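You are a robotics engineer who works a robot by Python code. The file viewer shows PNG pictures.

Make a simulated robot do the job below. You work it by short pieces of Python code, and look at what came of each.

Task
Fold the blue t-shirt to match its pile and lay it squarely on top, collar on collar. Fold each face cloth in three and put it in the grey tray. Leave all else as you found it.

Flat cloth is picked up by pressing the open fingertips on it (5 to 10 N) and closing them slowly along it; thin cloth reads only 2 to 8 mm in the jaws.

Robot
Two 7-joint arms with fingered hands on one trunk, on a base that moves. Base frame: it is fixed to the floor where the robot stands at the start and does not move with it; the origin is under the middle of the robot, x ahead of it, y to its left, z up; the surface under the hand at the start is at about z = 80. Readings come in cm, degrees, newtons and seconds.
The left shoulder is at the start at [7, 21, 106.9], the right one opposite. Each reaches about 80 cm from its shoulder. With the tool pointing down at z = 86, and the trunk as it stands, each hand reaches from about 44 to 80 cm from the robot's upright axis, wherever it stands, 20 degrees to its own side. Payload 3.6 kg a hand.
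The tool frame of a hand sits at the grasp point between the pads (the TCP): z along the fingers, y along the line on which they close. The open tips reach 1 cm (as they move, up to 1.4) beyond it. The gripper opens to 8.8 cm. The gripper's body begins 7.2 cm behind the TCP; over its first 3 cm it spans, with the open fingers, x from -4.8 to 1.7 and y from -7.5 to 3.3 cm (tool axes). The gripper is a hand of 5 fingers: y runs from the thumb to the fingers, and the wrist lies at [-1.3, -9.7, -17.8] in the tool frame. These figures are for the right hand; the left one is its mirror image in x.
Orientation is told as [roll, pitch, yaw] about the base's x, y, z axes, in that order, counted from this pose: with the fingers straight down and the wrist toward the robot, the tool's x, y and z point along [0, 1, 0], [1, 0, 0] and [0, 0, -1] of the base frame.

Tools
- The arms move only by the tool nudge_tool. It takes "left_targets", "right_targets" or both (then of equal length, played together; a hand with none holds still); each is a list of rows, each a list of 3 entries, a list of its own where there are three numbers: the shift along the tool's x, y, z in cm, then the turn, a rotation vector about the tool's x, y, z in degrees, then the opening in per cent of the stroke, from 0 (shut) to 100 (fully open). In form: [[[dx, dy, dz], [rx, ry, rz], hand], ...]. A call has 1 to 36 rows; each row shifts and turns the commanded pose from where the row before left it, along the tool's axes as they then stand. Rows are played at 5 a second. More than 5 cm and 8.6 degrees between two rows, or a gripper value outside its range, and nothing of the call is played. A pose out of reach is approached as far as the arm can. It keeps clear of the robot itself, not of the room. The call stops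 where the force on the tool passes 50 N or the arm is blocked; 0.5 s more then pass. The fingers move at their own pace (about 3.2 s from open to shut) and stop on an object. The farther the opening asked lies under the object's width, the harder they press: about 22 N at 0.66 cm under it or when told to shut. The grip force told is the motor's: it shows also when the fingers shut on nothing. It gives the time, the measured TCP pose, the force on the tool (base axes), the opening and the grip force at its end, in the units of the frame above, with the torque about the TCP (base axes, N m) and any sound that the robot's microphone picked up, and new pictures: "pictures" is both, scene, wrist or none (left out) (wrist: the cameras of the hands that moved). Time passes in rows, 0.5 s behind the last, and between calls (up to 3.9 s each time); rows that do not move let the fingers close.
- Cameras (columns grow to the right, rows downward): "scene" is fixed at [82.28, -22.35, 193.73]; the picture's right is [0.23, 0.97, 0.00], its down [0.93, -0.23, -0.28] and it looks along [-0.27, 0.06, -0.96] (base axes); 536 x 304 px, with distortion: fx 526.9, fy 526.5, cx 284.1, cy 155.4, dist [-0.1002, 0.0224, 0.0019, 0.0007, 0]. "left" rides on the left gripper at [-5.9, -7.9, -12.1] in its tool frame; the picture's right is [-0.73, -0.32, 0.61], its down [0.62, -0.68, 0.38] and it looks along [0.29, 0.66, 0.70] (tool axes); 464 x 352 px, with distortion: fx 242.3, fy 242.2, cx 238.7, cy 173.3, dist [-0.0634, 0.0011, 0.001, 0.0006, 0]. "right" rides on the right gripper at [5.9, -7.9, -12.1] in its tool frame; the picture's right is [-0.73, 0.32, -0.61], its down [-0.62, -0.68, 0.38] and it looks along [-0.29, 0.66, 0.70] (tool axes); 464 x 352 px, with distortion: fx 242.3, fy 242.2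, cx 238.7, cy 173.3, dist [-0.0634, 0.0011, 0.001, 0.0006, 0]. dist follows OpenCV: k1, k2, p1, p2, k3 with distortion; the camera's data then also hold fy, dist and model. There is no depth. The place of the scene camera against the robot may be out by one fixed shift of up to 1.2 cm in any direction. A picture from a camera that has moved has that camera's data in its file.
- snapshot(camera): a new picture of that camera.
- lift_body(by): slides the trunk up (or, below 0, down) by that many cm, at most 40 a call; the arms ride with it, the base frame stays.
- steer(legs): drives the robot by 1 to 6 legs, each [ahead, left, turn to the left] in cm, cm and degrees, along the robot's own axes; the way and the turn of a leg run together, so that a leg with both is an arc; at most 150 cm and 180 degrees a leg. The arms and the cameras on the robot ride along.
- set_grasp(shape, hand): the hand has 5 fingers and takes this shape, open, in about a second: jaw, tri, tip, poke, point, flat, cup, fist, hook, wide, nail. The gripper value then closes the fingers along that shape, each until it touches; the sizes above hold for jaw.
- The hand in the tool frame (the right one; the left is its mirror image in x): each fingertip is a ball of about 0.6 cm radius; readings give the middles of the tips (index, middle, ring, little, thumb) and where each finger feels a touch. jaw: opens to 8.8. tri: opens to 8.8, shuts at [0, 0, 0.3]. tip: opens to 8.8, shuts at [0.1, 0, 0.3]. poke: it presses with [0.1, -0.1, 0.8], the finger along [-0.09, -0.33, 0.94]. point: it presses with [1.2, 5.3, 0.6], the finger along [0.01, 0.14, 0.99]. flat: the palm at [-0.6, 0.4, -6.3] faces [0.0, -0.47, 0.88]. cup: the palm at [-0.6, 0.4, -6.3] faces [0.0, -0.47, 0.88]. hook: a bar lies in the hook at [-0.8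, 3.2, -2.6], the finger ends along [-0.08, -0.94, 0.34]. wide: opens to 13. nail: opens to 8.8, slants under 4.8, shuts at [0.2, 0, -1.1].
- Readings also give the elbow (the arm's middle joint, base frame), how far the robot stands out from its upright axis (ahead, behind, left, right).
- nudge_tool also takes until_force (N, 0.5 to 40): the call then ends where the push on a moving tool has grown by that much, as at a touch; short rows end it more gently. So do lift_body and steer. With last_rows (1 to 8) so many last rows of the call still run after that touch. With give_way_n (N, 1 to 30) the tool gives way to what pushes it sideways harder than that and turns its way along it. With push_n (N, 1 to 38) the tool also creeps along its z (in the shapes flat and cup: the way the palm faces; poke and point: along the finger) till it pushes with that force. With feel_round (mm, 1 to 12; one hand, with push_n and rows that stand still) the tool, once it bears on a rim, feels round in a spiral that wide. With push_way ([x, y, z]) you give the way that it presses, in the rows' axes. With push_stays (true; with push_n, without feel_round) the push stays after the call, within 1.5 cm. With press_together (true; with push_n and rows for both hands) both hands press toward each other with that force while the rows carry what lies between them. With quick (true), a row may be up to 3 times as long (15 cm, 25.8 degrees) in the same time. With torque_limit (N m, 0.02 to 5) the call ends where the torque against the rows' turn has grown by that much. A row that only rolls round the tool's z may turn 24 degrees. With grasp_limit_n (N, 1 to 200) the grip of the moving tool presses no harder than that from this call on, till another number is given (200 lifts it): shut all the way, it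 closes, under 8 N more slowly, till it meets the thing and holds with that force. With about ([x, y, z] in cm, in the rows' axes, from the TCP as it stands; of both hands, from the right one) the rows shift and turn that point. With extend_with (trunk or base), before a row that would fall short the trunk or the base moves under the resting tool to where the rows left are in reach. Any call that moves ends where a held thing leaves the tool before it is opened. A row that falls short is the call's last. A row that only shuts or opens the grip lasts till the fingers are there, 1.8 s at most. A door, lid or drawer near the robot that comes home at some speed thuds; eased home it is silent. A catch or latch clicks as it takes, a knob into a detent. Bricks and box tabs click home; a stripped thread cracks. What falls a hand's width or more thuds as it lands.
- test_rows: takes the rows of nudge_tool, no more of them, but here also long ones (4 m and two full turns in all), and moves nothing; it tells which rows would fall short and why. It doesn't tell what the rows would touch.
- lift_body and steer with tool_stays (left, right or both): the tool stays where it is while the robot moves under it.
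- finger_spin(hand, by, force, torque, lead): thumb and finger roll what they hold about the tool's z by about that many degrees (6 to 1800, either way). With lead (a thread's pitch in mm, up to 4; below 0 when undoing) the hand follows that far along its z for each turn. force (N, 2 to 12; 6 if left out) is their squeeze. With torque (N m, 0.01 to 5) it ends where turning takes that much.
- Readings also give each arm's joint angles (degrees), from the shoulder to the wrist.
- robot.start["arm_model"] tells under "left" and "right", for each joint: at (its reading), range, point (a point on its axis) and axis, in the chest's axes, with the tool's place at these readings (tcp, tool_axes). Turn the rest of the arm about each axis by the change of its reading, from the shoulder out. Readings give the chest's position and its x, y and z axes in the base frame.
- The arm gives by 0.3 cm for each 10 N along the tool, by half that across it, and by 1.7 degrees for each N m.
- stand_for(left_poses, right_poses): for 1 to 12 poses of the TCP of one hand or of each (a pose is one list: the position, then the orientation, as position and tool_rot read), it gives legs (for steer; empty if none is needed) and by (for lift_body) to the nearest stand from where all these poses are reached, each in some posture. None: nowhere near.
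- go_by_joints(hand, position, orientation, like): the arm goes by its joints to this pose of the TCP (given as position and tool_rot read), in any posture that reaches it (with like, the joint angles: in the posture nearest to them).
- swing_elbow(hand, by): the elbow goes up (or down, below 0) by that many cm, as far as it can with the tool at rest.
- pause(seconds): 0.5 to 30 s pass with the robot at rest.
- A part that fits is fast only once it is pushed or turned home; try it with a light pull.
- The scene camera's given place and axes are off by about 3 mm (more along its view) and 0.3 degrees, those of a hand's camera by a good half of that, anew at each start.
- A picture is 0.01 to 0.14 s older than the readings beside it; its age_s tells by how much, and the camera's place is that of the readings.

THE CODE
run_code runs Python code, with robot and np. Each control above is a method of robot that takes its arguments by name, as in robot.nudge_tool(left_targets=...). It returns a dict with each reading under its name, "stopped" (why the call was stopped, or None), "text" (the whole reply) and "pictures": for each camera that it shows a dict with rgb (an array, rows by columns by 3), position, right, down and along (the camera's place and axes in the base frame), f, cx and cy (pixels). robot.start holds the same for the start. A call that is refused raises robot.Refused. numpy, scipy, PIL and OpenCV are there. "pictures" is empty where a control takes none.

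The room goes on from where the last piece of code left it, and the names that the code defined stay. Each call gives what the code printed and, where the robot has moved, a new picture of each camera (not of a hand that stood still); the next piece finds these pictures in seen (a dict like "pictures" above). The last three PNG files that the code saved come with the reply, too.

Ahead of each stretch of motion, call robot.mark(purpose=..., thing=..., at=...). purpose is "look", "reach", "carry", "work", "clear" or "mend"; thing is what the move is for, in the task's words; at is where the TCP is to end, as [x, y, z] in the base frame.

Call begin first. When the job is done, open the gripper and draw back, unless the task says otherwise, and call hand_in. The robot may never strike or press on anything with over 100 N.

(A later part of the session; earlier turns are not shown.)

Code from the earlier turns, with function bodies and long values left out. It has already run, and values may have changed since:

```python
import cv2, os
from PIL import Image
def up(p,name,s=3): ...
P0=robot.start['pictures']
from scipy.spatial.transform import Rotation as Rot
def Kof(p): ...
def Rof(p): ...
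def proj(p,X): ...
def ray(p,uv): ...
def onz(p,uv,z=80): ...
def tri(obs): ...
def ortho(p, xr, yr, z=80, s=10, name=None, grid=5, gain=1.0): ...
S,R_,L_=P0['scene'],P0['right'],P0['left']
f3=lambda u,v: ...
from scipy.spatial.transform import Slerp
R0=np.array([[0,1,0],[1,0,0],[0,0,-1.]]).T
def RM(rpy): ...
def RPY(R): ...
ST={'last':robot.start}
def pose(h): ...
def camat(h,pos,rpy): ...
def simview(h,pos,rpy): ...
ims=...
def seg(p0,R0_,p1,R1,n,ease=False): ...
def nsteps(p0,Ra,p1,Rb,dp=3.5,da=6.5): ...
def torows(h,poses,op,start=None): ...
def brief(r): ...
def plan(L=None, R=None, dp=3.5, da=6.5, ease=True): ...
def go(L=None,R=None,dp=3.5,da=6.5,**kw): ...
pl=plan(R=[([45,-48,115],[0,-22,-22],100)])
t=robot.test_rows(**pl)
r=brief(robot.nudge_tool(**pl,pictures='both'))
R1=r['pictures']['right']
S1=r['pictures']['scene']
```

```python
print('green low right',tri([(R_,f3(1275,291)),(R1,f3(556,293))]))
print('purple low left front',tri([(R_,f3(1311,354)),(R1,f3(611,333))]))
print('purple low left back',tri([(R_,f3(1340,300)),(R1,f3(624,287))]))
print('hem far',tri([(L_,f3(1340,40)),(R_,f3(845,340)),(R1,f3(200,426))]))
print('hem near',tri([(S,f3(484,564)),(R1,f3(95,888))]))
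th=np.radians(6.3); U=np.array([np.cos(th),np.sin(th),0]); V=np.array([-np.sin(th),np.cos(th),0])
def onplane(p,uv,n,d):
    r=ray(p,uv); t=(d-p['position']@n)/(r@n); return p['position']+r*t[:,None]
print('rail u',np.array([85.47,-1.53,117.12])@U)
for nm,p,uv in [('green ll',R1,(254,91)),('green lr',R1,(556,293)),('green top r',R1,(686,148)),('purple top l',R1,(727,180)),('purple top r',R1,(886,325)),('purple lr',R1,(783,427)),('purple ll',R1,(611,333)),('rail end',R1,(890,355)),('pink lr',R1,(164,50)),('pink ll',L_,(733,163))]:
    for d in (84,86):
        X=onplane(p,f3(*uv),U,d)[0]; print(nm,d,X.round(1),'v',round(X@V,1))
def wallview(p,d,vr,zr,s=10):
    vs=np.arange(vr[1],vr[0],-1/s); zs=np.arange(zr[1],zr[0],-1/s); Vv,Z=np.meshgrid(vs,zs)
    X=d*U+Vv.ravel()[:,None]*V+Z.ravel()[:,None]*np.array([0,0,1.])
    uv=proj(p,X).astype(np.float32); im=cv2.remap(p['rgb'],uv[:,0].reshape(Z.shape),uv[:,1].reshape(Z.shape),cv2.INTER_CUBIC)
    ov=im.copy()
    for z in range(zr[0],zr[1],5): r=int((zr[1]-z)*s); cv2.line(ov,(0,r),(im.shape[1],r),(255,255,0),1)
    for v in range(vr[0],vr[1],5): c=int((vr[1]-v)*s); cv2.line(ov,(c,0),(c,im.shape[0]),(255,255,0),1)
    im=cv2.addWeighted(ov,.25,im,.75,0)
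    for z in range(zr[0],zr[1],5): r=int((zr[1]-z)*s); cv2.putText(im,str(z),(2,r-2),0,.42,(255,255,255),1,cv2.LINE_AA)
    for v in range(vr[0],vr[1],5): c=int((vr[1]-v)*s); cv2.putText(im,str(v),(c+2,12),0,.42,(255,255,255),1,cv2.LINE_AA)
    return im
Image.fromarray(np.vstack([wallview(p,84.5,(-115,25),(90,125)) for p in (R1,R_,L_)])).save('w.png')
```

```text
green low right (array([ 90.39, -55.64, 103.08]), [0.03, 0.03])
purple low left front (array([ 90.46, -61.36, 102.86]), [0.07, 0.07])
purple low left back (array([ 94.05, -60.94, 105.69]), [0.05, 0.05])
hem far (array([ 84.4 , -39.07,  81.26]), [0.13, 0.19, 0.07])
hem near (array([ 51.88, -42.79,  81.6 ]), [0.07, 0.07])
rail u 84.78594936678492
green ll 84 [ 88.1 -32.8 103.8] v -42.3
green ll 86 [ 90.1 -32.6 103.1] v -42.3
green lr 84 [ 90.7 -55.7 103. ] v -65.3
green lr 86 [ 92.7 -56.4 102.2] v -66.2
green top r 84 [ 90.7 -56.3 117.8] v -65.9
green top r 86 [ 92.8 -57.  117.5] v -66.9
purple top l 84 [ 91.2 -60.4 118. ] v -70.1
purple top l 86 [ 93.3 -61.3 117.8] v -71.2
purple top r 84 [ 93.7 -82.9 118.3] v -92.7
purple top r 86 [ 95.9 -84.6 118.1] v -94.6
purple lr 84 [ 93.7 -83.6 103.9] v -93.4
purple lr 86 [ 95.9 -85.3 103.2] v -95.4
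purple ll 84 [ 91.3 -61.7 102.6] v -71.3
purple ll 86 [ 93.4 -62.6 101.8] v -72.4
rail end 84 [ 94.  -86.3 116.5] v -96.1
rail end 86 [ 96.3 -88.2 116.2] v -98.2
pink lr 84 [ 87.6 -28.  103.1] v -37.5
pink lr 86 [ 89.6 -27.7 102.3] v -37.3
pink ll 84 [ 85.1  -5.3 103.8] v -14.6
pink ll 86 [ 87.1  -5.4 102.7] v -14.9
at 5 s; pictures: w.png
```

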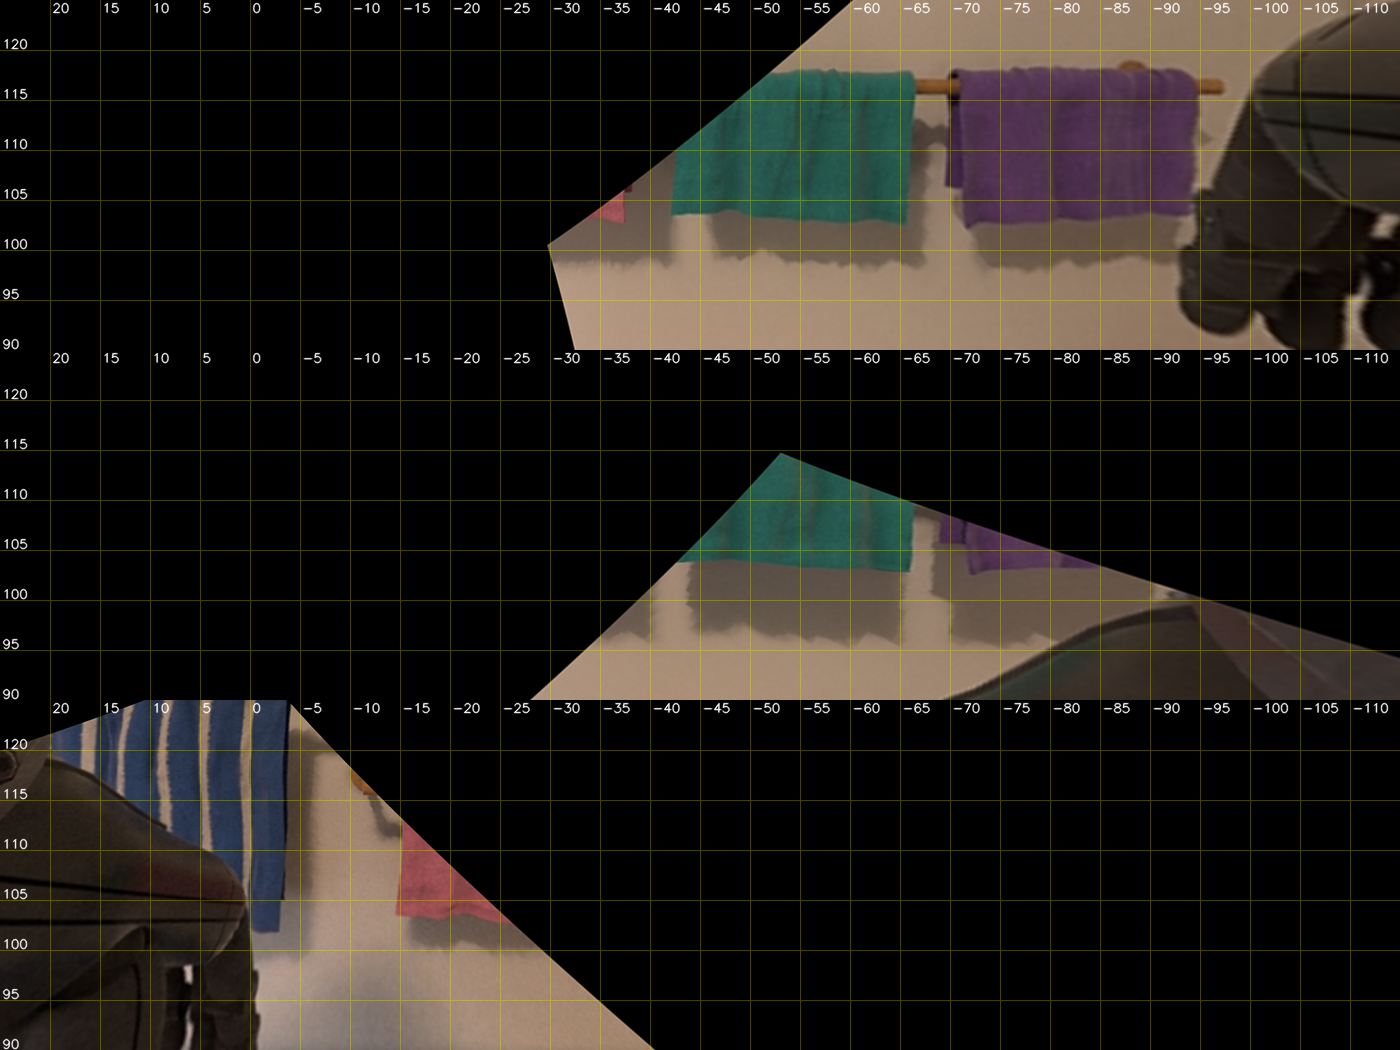

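```python
def T(X): X=np.asarray(X,float); return np.stack([X@U,X@V,X[...,2]],-1).round(2)
def B(u,v,z): return u*U+v*V+np.array([0,0,z])
print('corner',T(onplane(R1,[f3(1000,365),f3(1390,42),f3(770,560)],U,92.5)))
print('wall junction',T(onz(R1,[f3(0,232),f3(300,365),f3(585,487)],81)),T(onz(L_,[f3(725,470),f3(1185,0)],81)))
print('table near',T(onz(S,[f3(1053,195),f3(720,303),f3(70,530)],81)))
print('table right',T(onz(R1,[f3(587,490),f3(722,1050)],81)), T(onz(S,[f3(3,890)],81)))
print('cabinet',T(onz(S,[f3(238,400),f3(0,490),f3(160,90),f3(70,527),f3(0,520)],0)))
for z in (0,30,45,60,80): print(z,proj(S,B(-9.4,-85.5,z))*3)
for nm,a,b in [('neck l',(337,717),(357,730)),('neck r',(213,775),(490,733)),('sh l',(408,718),(286,730)),('sh r',(168,835),(545,715))]:
    X,e=tri([(S,f3(*a)),(R1,f3(*b))]); print(nm,T(X),e)
def crop(p,box,s,gain=1.0,gamma=1.0):
    im=Image.fromarray(p['rgb']).crop(box); im=np.asarray(im.resize((im.width*s,im.height*s),Image.BICUBIC)).astype(float)/255
    return (np.clip((im*gain)**gamma,0,1)*255).astype(np.uint8)
Image.fromarray(crop(R1,(80,145,200,265),9,1.5,0.8)).save('a.png')
Image.fromarray(crop(S1,(40,224,170,304),9,1.5,0.8)).save('b.png')
Image.fromarray(crop(S1,(0,0,200,220),5,1.3,0.8)).save('c.png')
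```

```text
corner [[  92.5  -119.7   123.53]
 [  92.5  -120.65  175.69]
 [  92.5  -120.19   82.33]]
wall junction [[ 92.6  -31.96  81.  ]
 [ 92.34 -54.39  81.  ]
 [ 92.66 -86.96  81.  ]] [[ 92.8    0.65  81.  ]
 [ 92.69 -49.4   81.  ]]
table near [[ 33.38   2.02  81.  ]
 [ 33.18 -25.43  81.  ]
 [ 33.51 -77.36  81.  ]]
table right [[ 92.25 -87.17  81.  ]
 [ 35.62 -86.62  81.  ]] [[ 57.78 -87.9   81.  ]]
cabinet [[  -8.97  -85.19    0.  ]
 [  -8.   -118.44    0.  ]
 [ -58.16  -85.43    0.  ]
 [   0.19 -110.41    0.  ]
 [  -3.98 -119.24    0.  ]]
0 [[234.06705781 396.9766396 ]]
30 [[136.91538926 313.46217384]]
45 [[ 76.40015362 261.16986165]]
60 [[  5.20347572 199.39026668]]
80 [[-111.63228857   97.44792893]]
neck l [ 54.94 -59.82  84.78] [0.67, 0.67]
neck r [ 56.05 -69.11  84.69] [0.78, 0.78]
sh l [ 55.95 -56.25  82.05] [0.16, 0.16]
sh r [ 58.66 -73.91  84.06] [0.27, 0.27]
at 5 s; pictures: a.png, b.png, c.png
```

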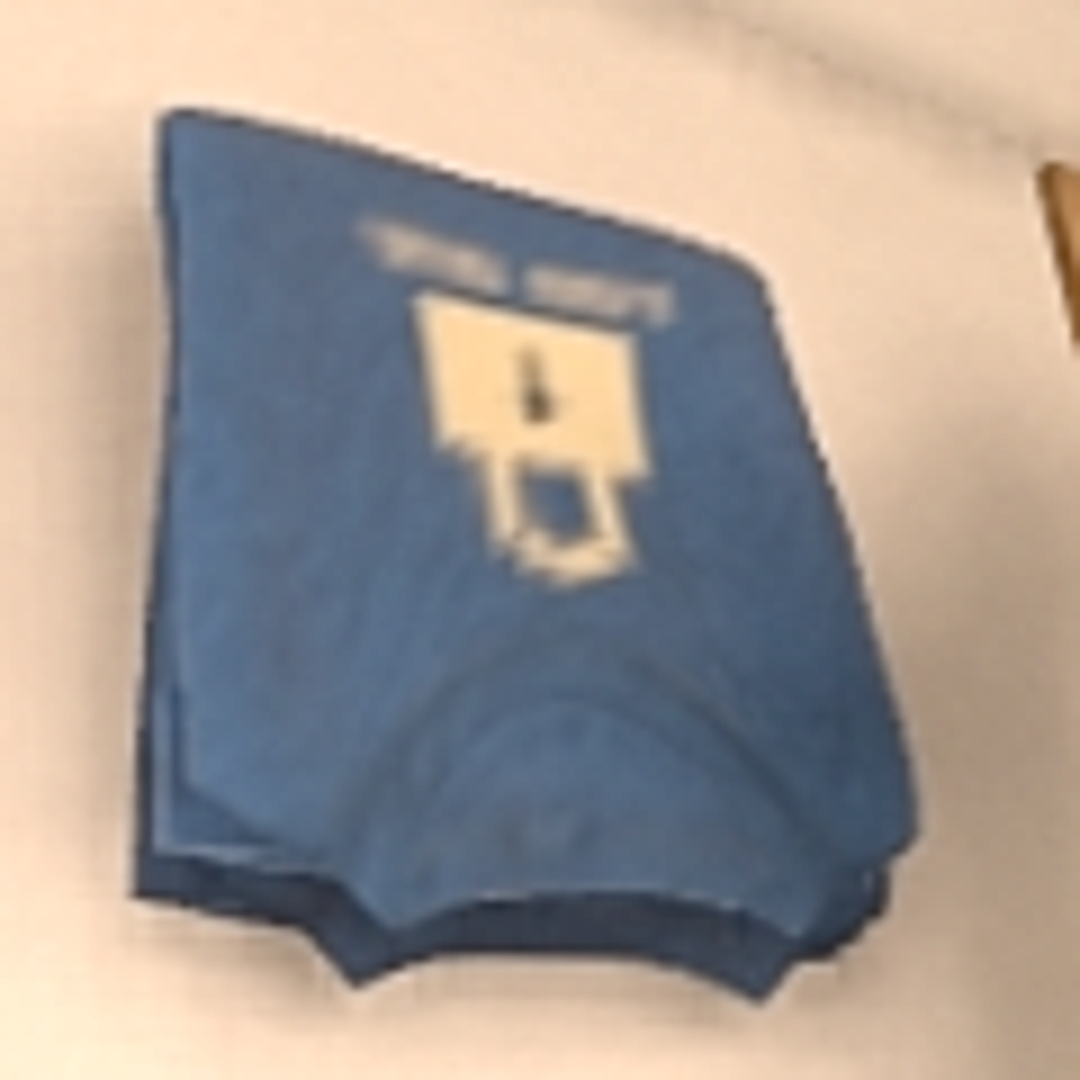

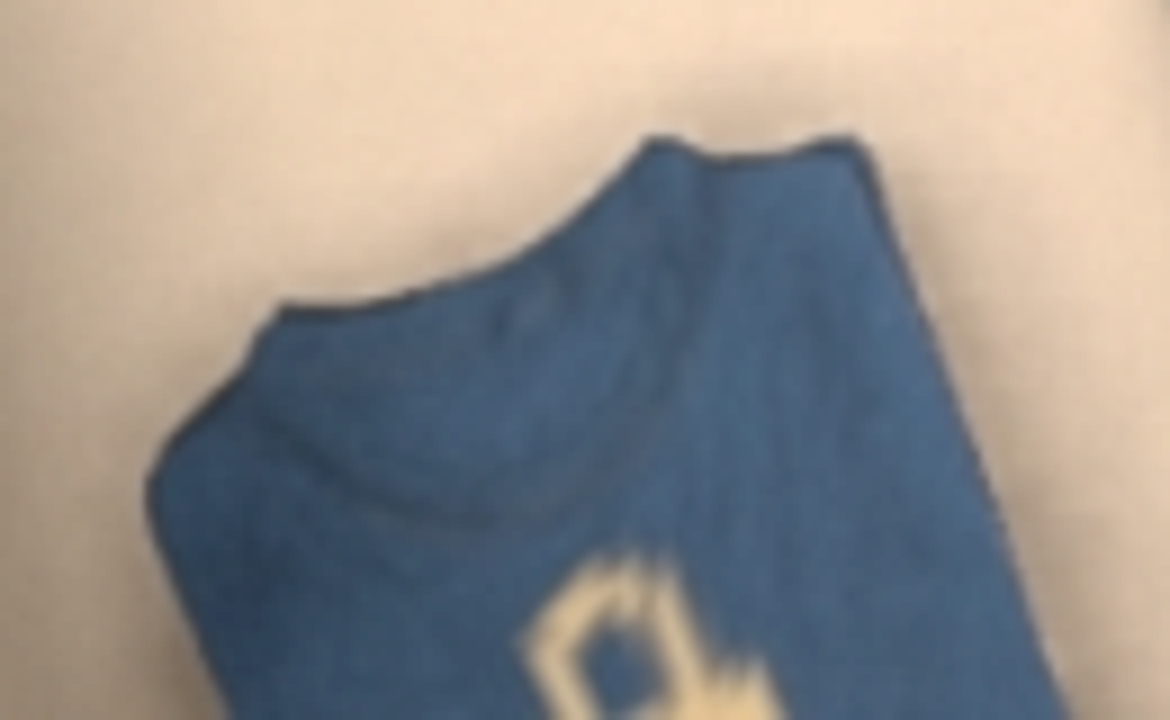

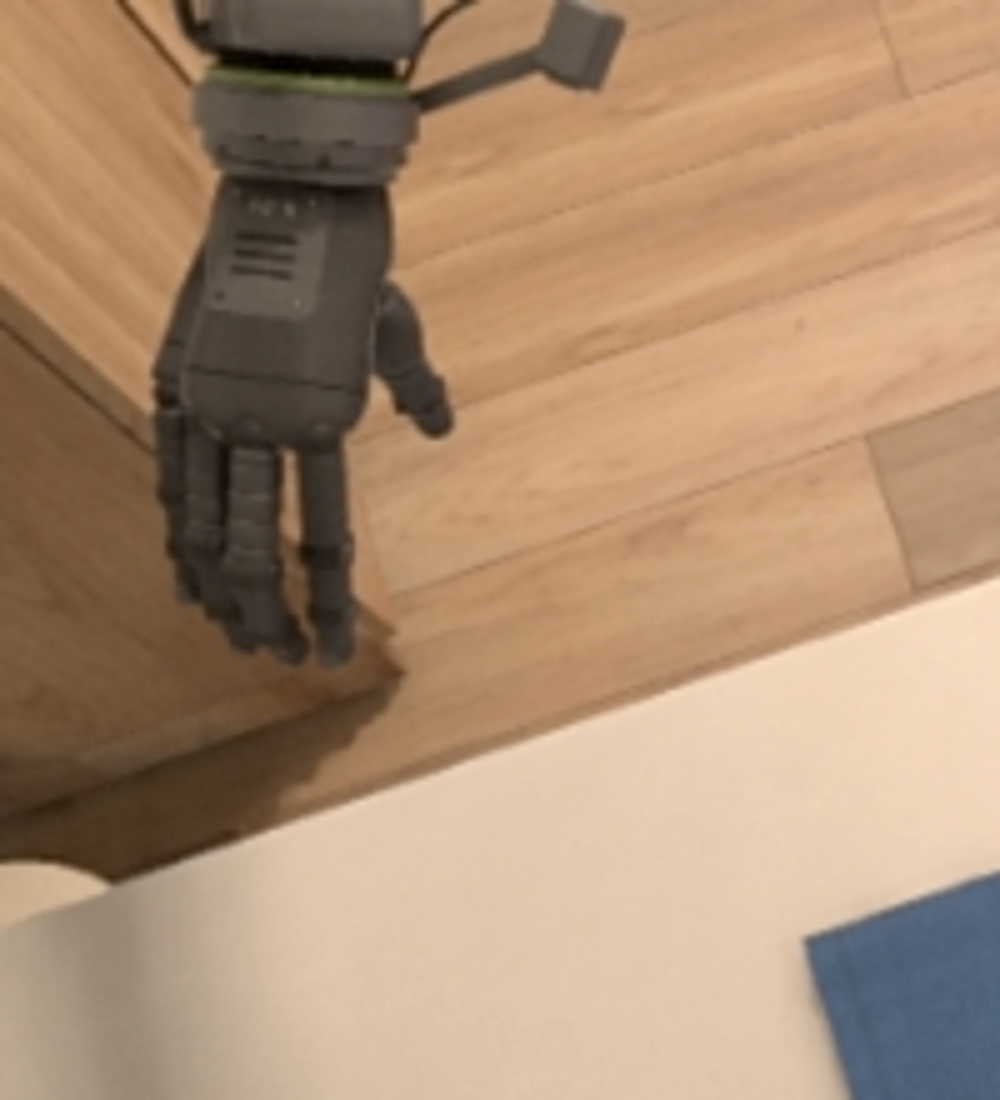

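```python
def cp(box,s,u,v): return ((u+.5)/s-.5+box[0],(v+.5)/s-.5+box[1])
ra=lambda u,v:cp((80,145),9,u,v); sb=lambda u,v:cp((40,224),9,u,v)
for nm,a,b in [('neck l',(660,138),(395,930)),('neck r',(283,305),(790,935)),('shackle',(625,645),(550,515)),('sh r',(147,490),(918,835)),('mid neck',(480,275),(590,893))]:
    X,e=tri([(S1,sb(*a)),(R1,ra(*b))]); print(nm,T(X),e)
def orthoT(p,ur,vr,z=81,s=12,name=None,grid=5,gain=1.3,gamma=0.85):
    q=dict(p); M=np.array([U,V,[0,0,1]])
    for k in('position','right','down','along'): q[k]=M@np.asarray(p[k])
    q['rgb']=(np.clip((p['rgb']/255.*gain),0,1)**gamma*255).astype(np.uint8)
    return ortho(q,ur,vr,z,s,name,grid)
Image.fromarray(np.hstack([orthoT(R1,(45,85),(-80,-48),z=84.3,s=20),orthoT(S1,(45,85),(-80,-48),z=84.3,s=20)])).save('a.png')
orthoT(S1,(30,95),(-85,5),z=81.4,s=15,name='b.png')
orthoT(L_,(30,95),(-85,5),z=81.4,s=15,name='c.png')
```

```text
neck l [ 54.68 -60.52  83.83] [0.08, 0.08]
neck r [ 55.6  -69.8   84.09] [0.21, 0.21]
shackle [ 65.69 -64.05  84.48] [0.2, 0.2]
sh r [ 58.72 -73.81  84.27] [0.25, 0.25]
mid neck [ 56.34 -65.3   83.46] [0.29, 0.29]
at 5 s; pictures: a.png, b.png, c.png
```

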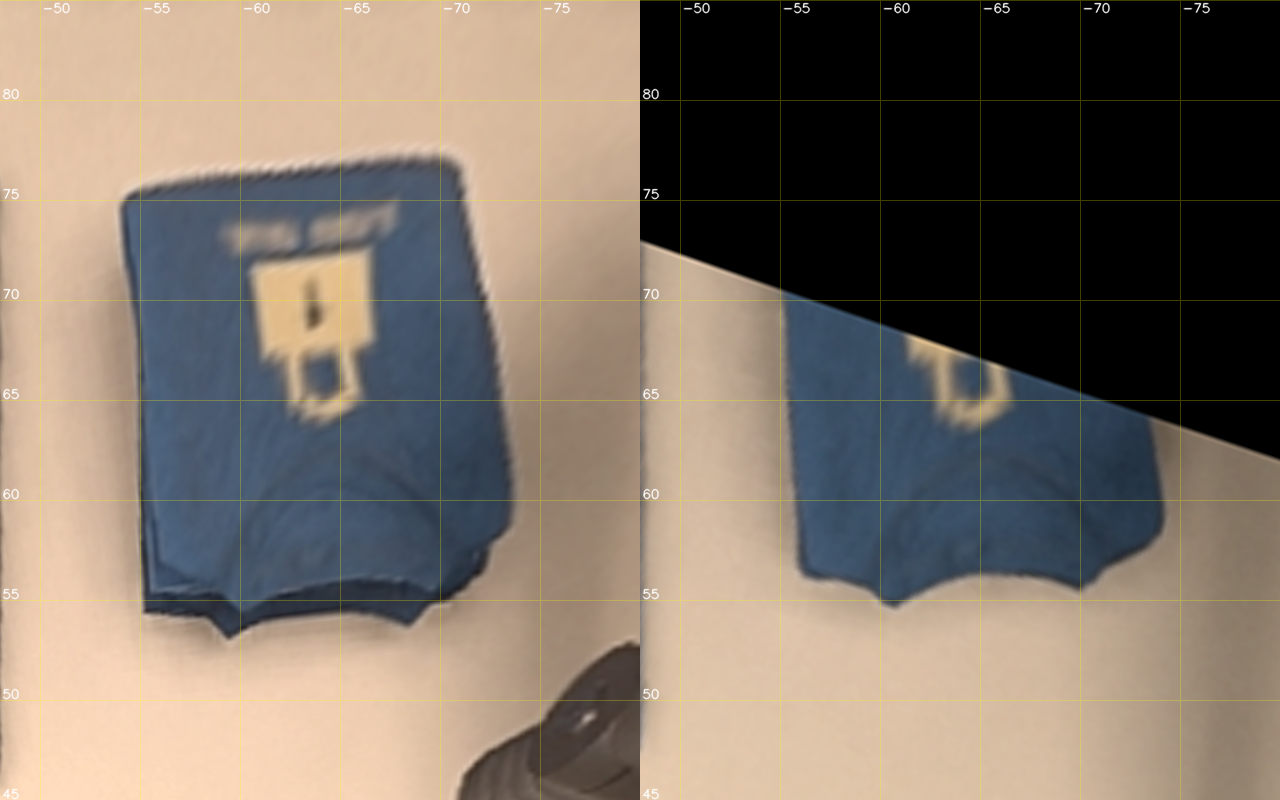

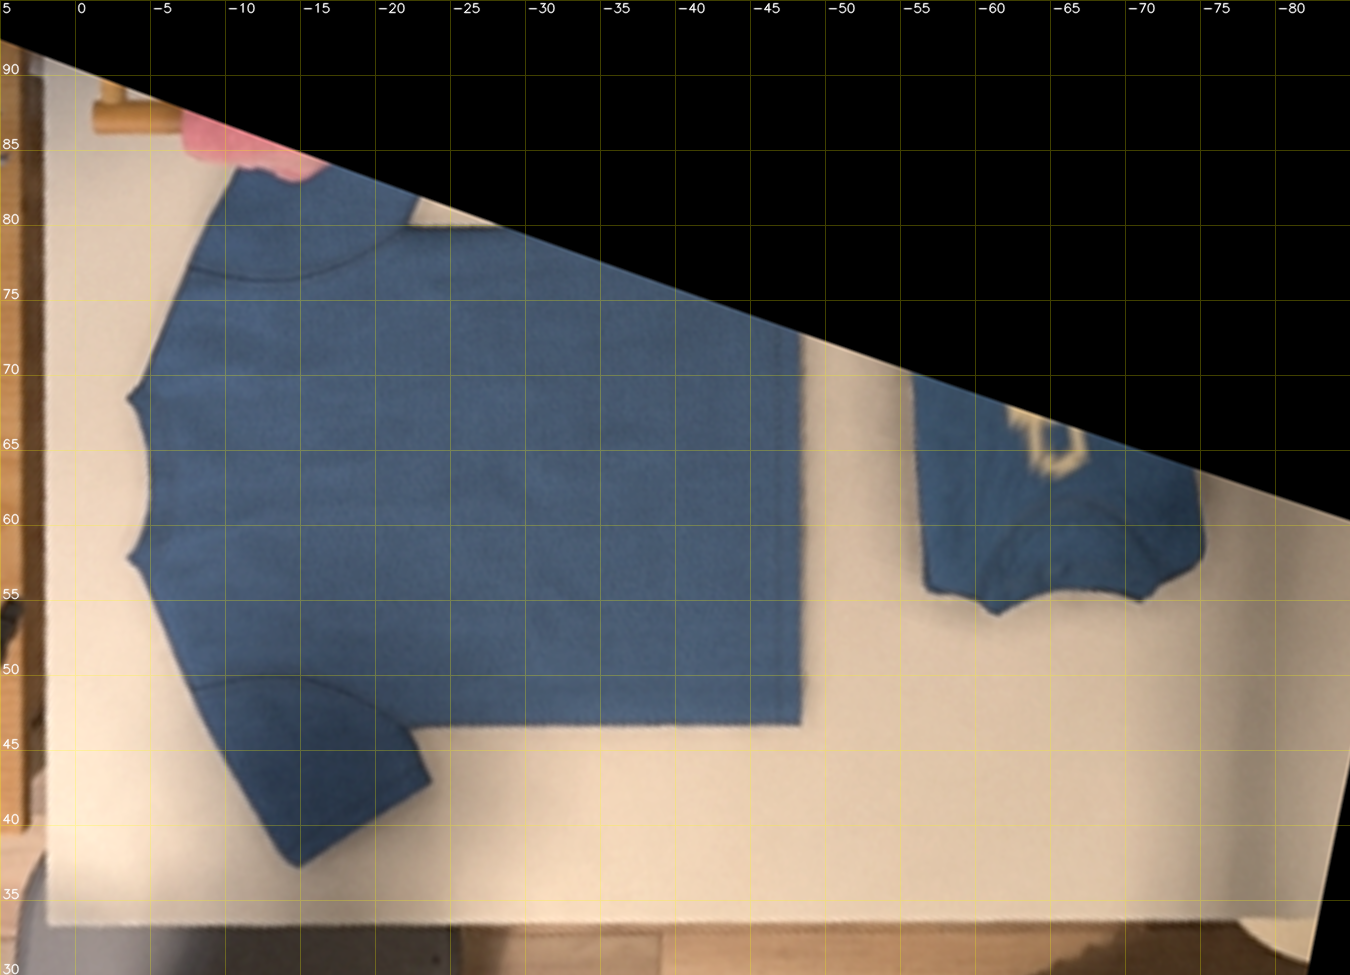

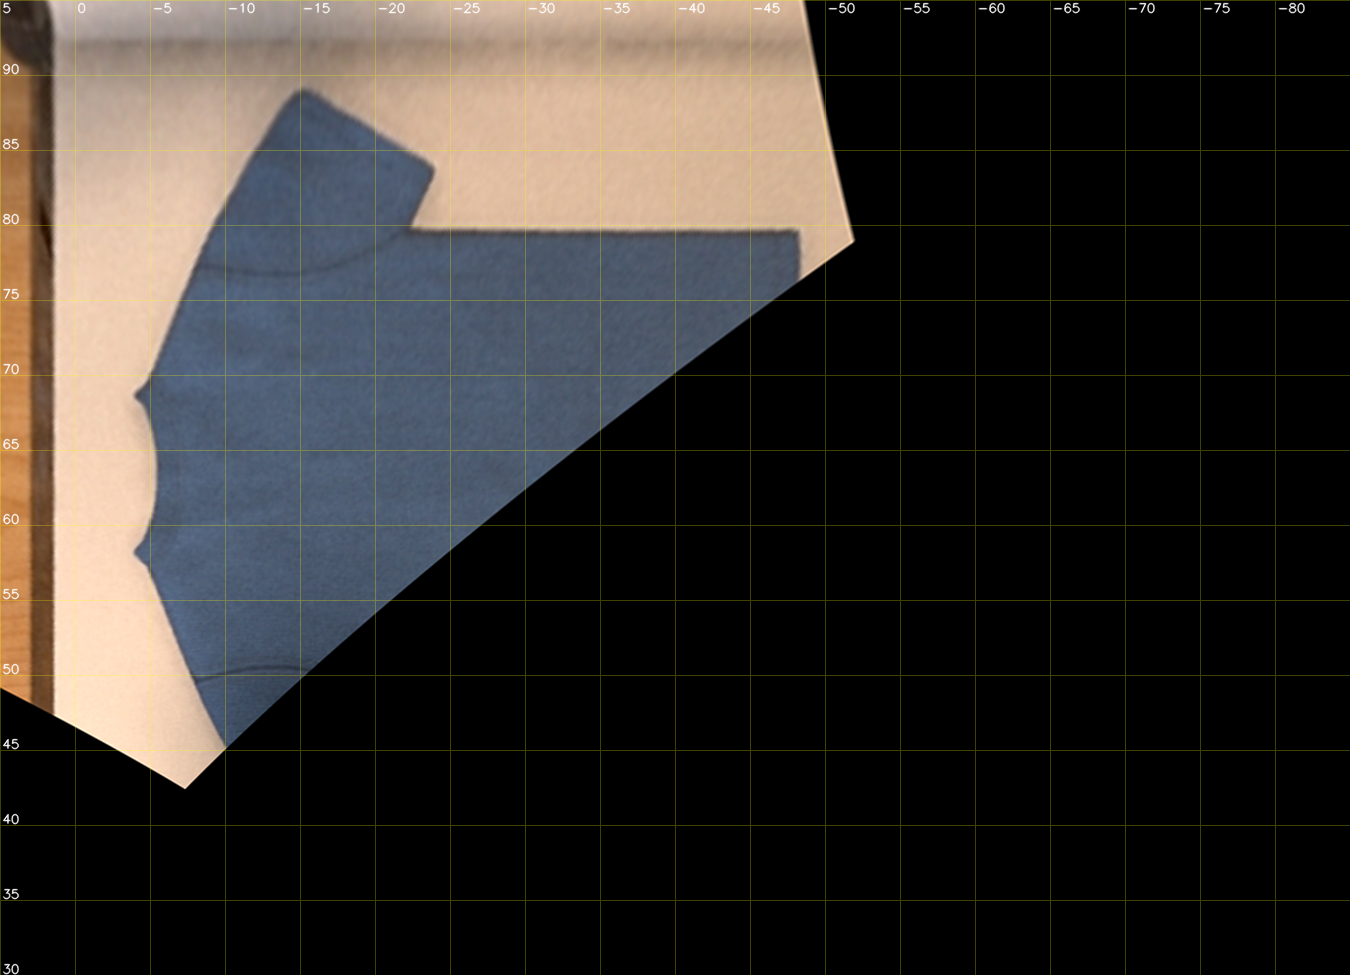

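```python
from scipy.optimize import least_squares
AM=robot.start['arm_model']
def fk(h,q):
    m=AM[h]; R=np.eye(3); t=np.zeros(3); pts=[]
    for i in range(7):
        p=np.array(m['point'][i]); pts.append(R@p+t)
        Ri=Rot.from_rotvec(np.array(m['axis'][i])*np.radians(q[i]-m['at'][i])).as_matrix()
        t=R@(p-Ri@p)+t; R=R@Ri
    return R@np.array(m['tcp'])+t, R@np.array(m['tool_axes']).T, np.array(pts)
def Rz(a): return Rot.from_euler('z',a,degrees=True).as_matrix()
def ik(h,pos,R,base,q0=None,margin=4,tries=1):
    # table axes; base=(u,v,heading,chest z)
    Rb=Rz(base[2]); p=Rb.T@(np.array(pos,float)-[base[0],base[1],base[3]]); Rt=Rb.T@R
    rg=np.array(AM[h]['range']); lo,hi=rg[:,0]+margin,rg[:,1]-margin; best=None
    for k in range(tries):
        s=np.clip(np.array(q0 if q0 is not None else ST['last'][h+'_joint angles'],float) if k==0 else np.random.uniform(lo,hi),lo+.01,hi-.01)
        def f(q):
            a,Q,_=fk(h,q); return np.r_[a-p,20*Rot.from_matrix(Q@Rt.T).as_rotvec(),0.0015*(q-s)]
        o=least_squares(f,s,bounds=(lo,hi),max_nfev=60); e=np.linalg.norm(o.fun[:6])
        if best is None or e<best[0]: best=(e,o.x)
        if e<0.1: break
    el=Rb@fk(h,best[1])[2][3]+[base[0],base[1],base[3]]
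    return round(best[0],2),best[1].round(0),el.round(0)
for base in [(-5,-30,0,107),(0,-30,0,107),(3,-30,0,107),(3,-30,0,115),(3,-30,0,122)]:
    print(base)
    for h,p,rpy in [('left',(40,-16,81.5),(0,0,0)),('right',(48.5,-45,81.5),(0,0,0)),('left',(68,-16,83),(0,25,0)),('right',(60,-45,83),(0,25,0))]:
        print('  ',h,p,rpy,*ik(h,p,RM(rpy),base))
for base in [(4,-30,0,100),(10,-30,0,100),(10,-30,0,107),(14,-30,0,107)]:
    print(base)
    for h,p,rpy in [('left',(86,-16,81.5),(0,0,0)),('left',(83,-16,81.5),(0,0,0)),('right',(78,-45,81.5),(0,0,0)),('left',(58,-16,83),(0,-35,0))]:
        print('  ',h,p,rpy,*ik(h,p,RM(rpy),base))
print(robot.stand_for(left_poses=[list(B(86,-16,81.5))+[0,0,6.3]],right_poses=[list(B(78,-45,81.5))+[0,0,6.3]]))
```

```text
(-5, -30, 0, 107)
   left (40, -16, 81.5) (0, 0, 0) 0.0 [ 109.   43. -128.  131.   43.  -65.  104.] [ 25.  10. 113.]
   right (48.5, -45, 81.5) (0, 0, 0) 0.0 [ 67.  46. -76. 112.  41. -77.  67.] [ 23. -71.  99.]
   left (68, -16, 83) (0, 25, 0) 3.75 [  87.    0. -101.   11.   97.  -66.   12.] [ 32. -12. 105.]
   right (60, -45, 83) (0, 25, 0) 0.0 [ 85.  18. -87.  46.  80. -77.  29.] [ 32. -57. 105.]
(0, -30, 0, 107)
   left (40, -16, 81.5) (0, 0, 0) 0.38 [ 112.   43. -133.  140.   40.  -69.  112.] [ 30.  10. 114.]
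   right (48.5, -45, 81.5) (0, 0, 0) 0.0 [ 75.  52. -88. 124.  40. -77.  78.] [ 27. -73. 102.]
   left (68, -16, 83) (0, 25, 0) 0.22 [  88.   -0. -108.   11.  105.  -72.   12.] [ 37. -12. 105.]
   right (60, -45, 83) (0, 25, 0) 0.0 [ 87.  29. -92.  70.  80. -77.  42.] [ 35. -63. 105.]
(3, -30, 0, 107)
   left (40, -16, 81.5) (0, 0, 0) 2.6 [ 120.   33. -141.  140.   45.  -62.  120.] [ 34.   6. 119.]
   right (48.5, -45, 81.5) (0, 0, 0) 0.0 [ 81.  53. -97. 130.  40. -77.  85.] [ 30. -74. 104.]
   left (68, -16, 83) (0, 25, 0) 0.0 [  97.   14. -119.   45.  108.  -65.   29.] [ 40.  -4. 109.]
   right (60, -45, 83) (0, 25, 0) 0.0 [ 87.  34. -93.  81.  80. -77.  48.] [ 37. -66. 106.]
(3, -30, 0, 115)
   left (40, -16, 81.5) (0, 0, 0) 0.0 [  92.   42. -133.  139.   21.  -76.  117.] [ 34.  10. 114.]
   right (48.5, -45, 81.5) (0, 0, 0) 0.0 [ 50.  51. -77. 124.  24. -77.  75.] [ 27. -73. 102.]
   left (68, -16, 83) (0, 25, 0) 0.0 [  87.   10. -119.   38.  107.  -59.   26.] [ 40.  -6. 112.]
   right (60, -45, 83) (0, 25, 0) 0.0 [ 70.  31. -80.  76.  65. -77.  45.] [ 36. -64. 106.]
(3, -30, 0, 122)
   left (40, -16, 81.5) (0, 0, 0) 0.0 [  81.   39. -135.  129.   11.  -73.  121.] [ 34.   9. 116.]
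   right (48.5, -45, 81.5) (0, 0, 0) 0.0 [ 18.  38. -48. 115.   9. -73.  55.] [ 20. -68.  99.]
   left (68, -16, 83) (0, 25, 0) 0.16 [  74.   -0. -112.   12.  105.  -58.   13.] [ 39. -12. 112.]
   right (60, -45, 83) (0, 25, 0) 0.0 [ 55.  25. -64.  69.  50. -77.  38.] [ 34. -62. 107.]
(4, -30, 0, 100)
   left (86, -16, 81.5) (0, 0, 0) 4.41 [ 87.   0. -83.  11.  73. -45.  16.] [ 41. -12.  99.]
   left (83, -16, 81.5) (0, 0, 0) 2.09 [ 89.   0. -92.  11.  82. -49.  15.] [ 41. -12.  99.]
   right (78, -45, 81.5) (0, 0, 0) 0.0 [ 75.  11. -46.  43.  36. -70.  22.] [ 41. -55.  94.]
   left (58, -16, 83) (0, -35, 0) 0.0 [ 107.   43. -127.  130.    7.  -76.  114.] [ 34.  11. 105.]
(10, -30, 0, 100)
   left (86, -16, 81.5) (0, 0, 0) 0.01 [  94.    4. -116.   21.  103.  -49.   20.] [ 48. -10. 101.]
   left (83, -16, 81.5) (0, 0, 0) 0.0 [ 102.   14. -123.   49.   96.  -45.   39.] [ 47.  -4. 105.]
   right (78, -45, 81.5) (0, 0, 0) 0.0 [ 71.  25. -57.  72.  43. -77.  38.] [ 44. -62.  92.]
   left (58, -16, 83) (0, -35, 0) 1.54 [ 122.   38. -143.  140.    9.  -77.  128.] [ 39.   9. 111.]
(10, -30, 0, 107)
   left (86, -16, 81.5) (0, 0, 0) 0.21 [  84.   -0. -109.   11.   98.  -44.   16.] [ 47. -12. 103.]
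   left (83, -16, 81.5) (0, 0, 0) 0.0 [  95.   12. -126.   46.   94.  -39.   42.] [ 47.  -5. 108.]
   right (78, -45, 81.5) (0, 0, 0) 0.0 [ 59.  21. -48.  70.  32. -73.  34.] [ 43. -60.  94.]
   left (58, -16, 83) (0, -35, 0) 0.01 [ 28.  47. -59. 135. -19. -77.  73.] [29. 12. 88.]
(14, -30, 0, 107)
   left (86, -16, 81.5) (0, 0, 0) 0.0 [  97.   14. -127.   51.   91.  -38.   47.] [ 51.  -4. 109.]
   left (83, -16, 81.5) (0, 0, 0) 0.0 [ 102.   18. -131.   65.   83.  -37.   60.] [ 50.  -1. 111.]
   right (78, -45, 81.5) (0, 0, 0) 0.0 [ 57.  28. -51.  84.  34. -77.  41.] [ 45. -63.  93.]
   left (58, -16, 83) (0, -35, 0) 0.93 [ 15.  44. -51. 140. -26. -77.  66.] [29. 11. 85.]
{'stopped': None, 'text': 'legs: [[30.0, -30.0, 0.0]]\nby: 0.0', 'legs': [[30.0, -30.0, 0.0]], 'by': 0.0, 'pictures': {}}
at 5 s; pictures: scene
```

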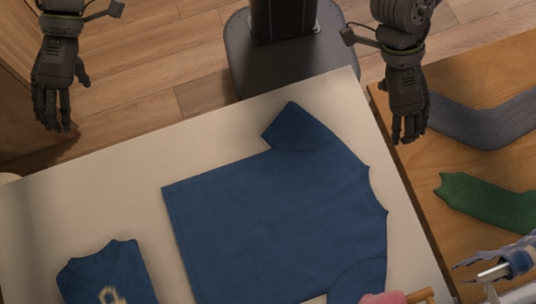

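```python
def baseT():
    x,y,h=ST['last']['robot x, y, heading']; t=T([x,y,0]); return (float(t[0]),float(t[1]),round(h-6.3,2),ST['last']['chest position'][2])
def leg_to(u,v,hd):
    b=baseT(); dh=hd-b[2]; d=Rz(-(b[2]+dh/2))@np.array([u-b[0],v-b[1],0]); k=1 if abs(dh)<1e-3 else np.radians(dh/2)/np.sin(np.radians(dh/2))
    return [round(float(d[0]*k),2),round(float(d[1]*k),2),round(float(dh),2)]
robot.mark(purpose='reach',thing='blue t-shirt',at=list(B(57,-28,110.5)))
r=brief(robot.steer(legs=[leg_to(0.5,-30,0)])); print(baseT())
R2=robot.snapshot(camera='right')['pictures']['right']; L2=robot.snapshot(camera='left')['pictures']['left']
up(R2,'r.png'); up(L2,'l.png')
```

```text
t 7.2 stopped: None
  left [59.9, -21.86, 110.54] [0.2, 0.1, 6.2] F [0.3, 0.3, -0.3] open 8.78 grip 0.2 elbow [29.4, -0.5, 127.99]
  right [53.4, -72.65, 115.05] [0.2, -22.0, -15.9] F [0.4, 0.1, -0.2] open 8.78 grip 0.0 elbow [15.9, -80.2, 111.81]
   robot x, y, heading: [3.7, -29.68, 6.1]
(0.42, -29.91, -0.2, 106.9)
at 7 s; pictures: scene, right, left, r.png, l.png
```

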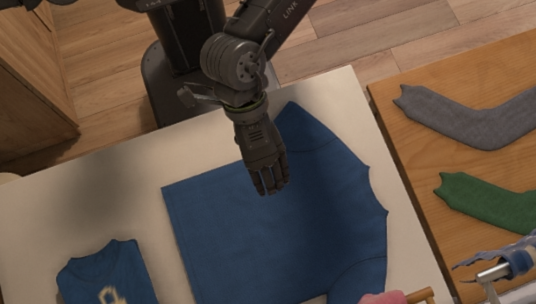

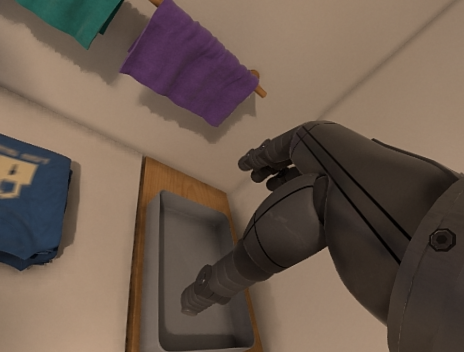

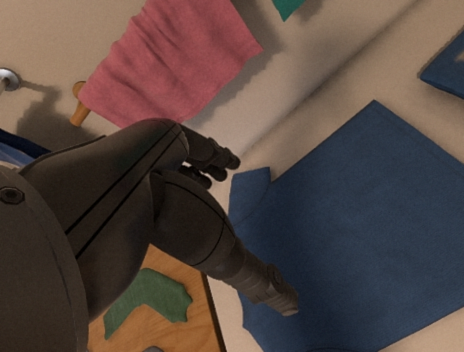

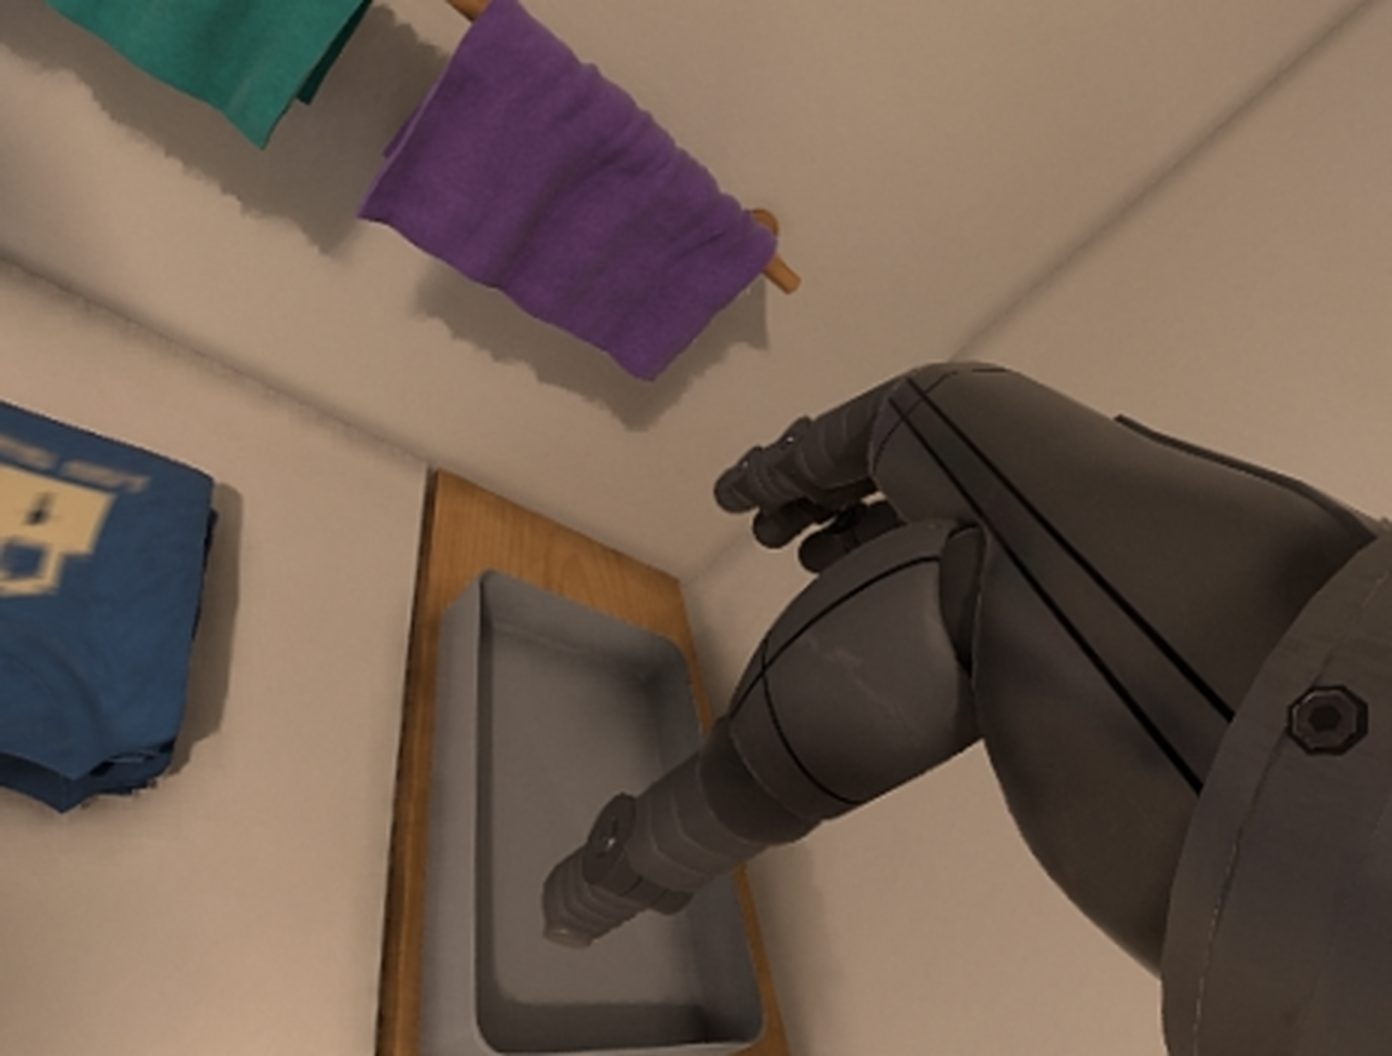

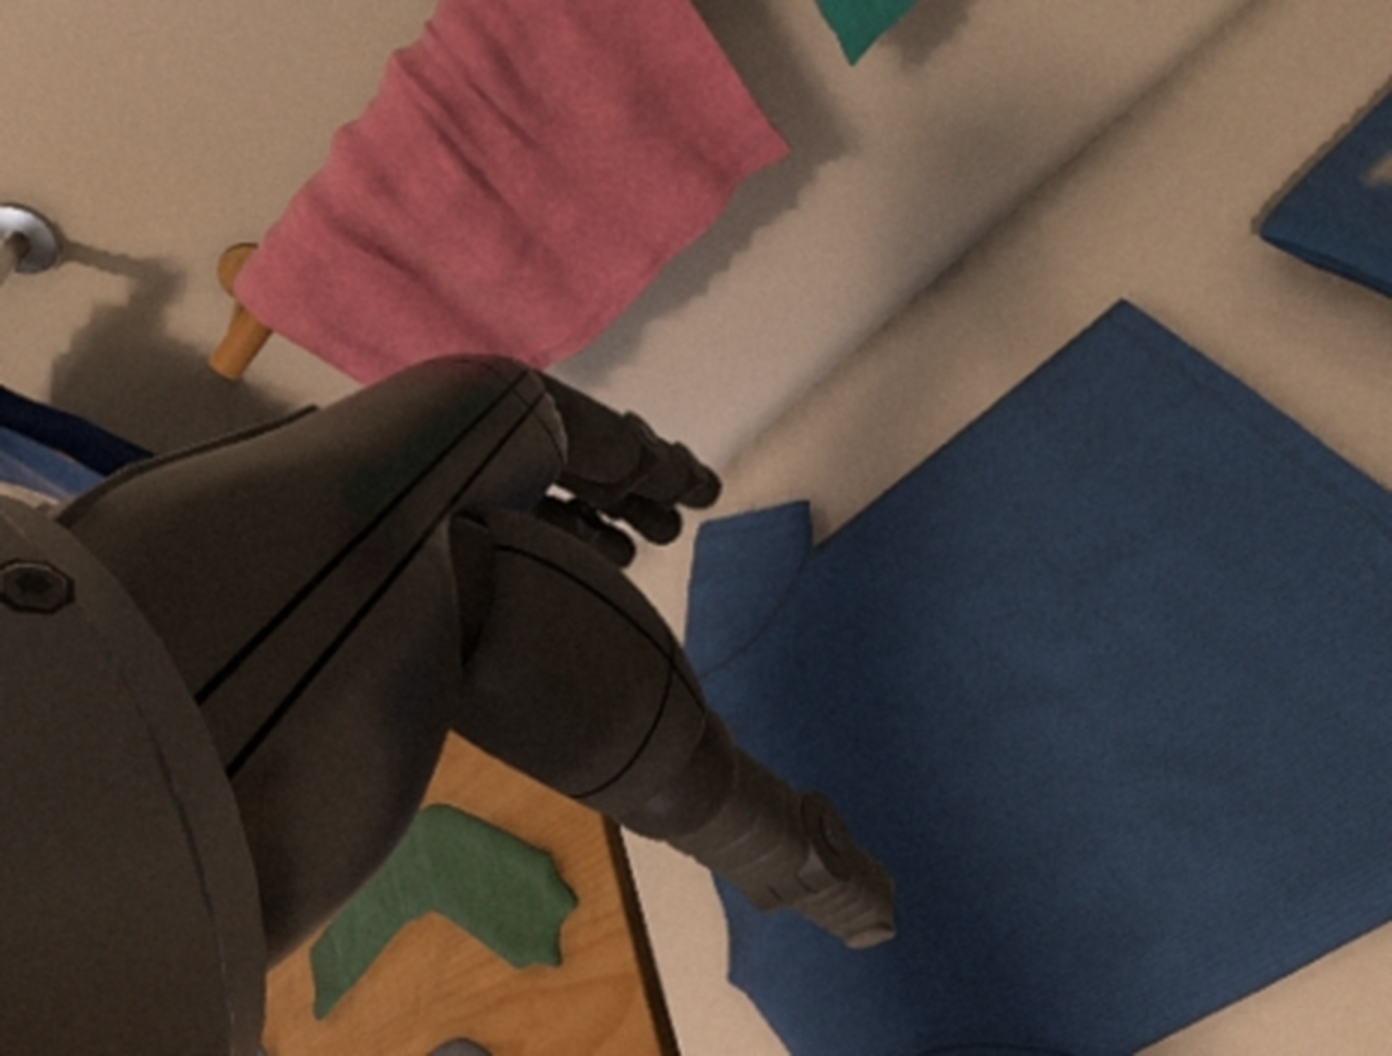

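```python
MT=np.array([U,V,[0,0,1.]])
def W(u,v,z,rpy,o): return (B(u,v,z),RPY(MT.T@RM(rpy)),o)
def poseT(h):
    p,R=pose(h); return T(p),RPY(MT@R).round(1)
def brief(r):
    ST['last']=r
    print('t',r['clock'],'stopped:',r['stopped'],'base',baseT())
    for h in('left','right'):
        print(' ',h,*poseT(h),'F',T(r[h+'_contact_force']),'open',r[h+'_opening'],'grip',r[h+'_grasp_force'],'elbow',T(r[h+'_elbow']).round(0))
    ex=[l for l in r['text'].split('\n') if not l.startswith(('clock','left_','right_','chest','trunk','stands','robot x'))]
    if ex: print('  ',' | '.join(ex))
    return r
def test(pl):
    t=robot.test_rows(**pl); print(t['text']); return t['text'].startswith('every row')
robot.mark(purpose='reach',thing='blue t-shirt, near sleeve and hem corner',at=list(B(48,-46,85)))
brief(robot.lift_body(by=8))
pl=plan(L=[W(47,-21,102,(0,0,0),45)],R=[W(37,-65,103,(0,3,-20),45)])
if test(pl):
    r=brief(robot.nudge_tool(**pl,pictures='both')); R3=r['pictures']['right']; L3=r['pictures']['left']
    print(r['left_fingertips'],r['right_fingertips'])
    Image.fromarray(crop(R3,(0,0,464,352),3,1.4,0.75)).save('r.png')
```

```text
t 8.8 stopped: None base (0.42, -29.92, -0.2, 114.93)
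  left [ 57.17 -28.22 118.46] [ 0.1  0.1 -0.1] F [-0.27  0.33 -0.3 ] open 8.78 grip 0.1 elbow [ 29.  -4. 136.]
  right [ 45.14 -78.01 123.11] [  0.1 -22.  -22.2] F [ 0.59 -0.17  0.1 ] open 8.78 grip 0.2 elbow [  7. -81. 120.]
every row is in reach
left fingertips at the last pose, as now bent (base frame): [[53.8, -15.6, 102.0], [53.7, -14.2, 101.9], [53.6, -12.8, 102.2], [53.2, -11.5, 103.8], [43.9, -16.2, 102.1]]
right fingertips at the last pose, as now bent (base frame): [[48.7, -61.2, 102.5], [48.5, -62.6, 102.4], [48.2, -64.0, 102.7], [47.8, -65.2, 104.3], [39.0, -59.3, 103.1]]
t 11.7 stopped: None base (0.42, -29.92, -0.2, 114.85)
  left [ 46.91 -20.84 102.13] [ 0.1  0.1 -0.1] F [-0.22  0.73  0.3 ] open 3.93 grip 0.0 elbow [ 28.   5. 132.]
  right [ 36.92 -64.97 102.98] [ -0.1   3.  -20.1] F [ 0.39 -0.14  0.9 ] open 3.91 grip 0.0 elbow [  5. -80. 125.]
   left joints allow a turn about the tool's z of: [140.0, -90.0] | right joints allow a turn about the tool's z of: [80.0, -100.0]
[[-0.51, 2.6, 0.35], [0.82, 2.54, 0.34], [2.33, 2.52, -0.01], [3.55, 2.71, -1.01], [0.01, -2.64, 0.09]] [[0.49, 2.65, 0.4], [-0.9, 2.65, 0.26], [-2.32, 2.61, 0.0], [-3.57, 2.87, -0.98], [-0.04, -2.58, 0.18]]
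at 12 s; pictures: scene, right, left, r.png
```

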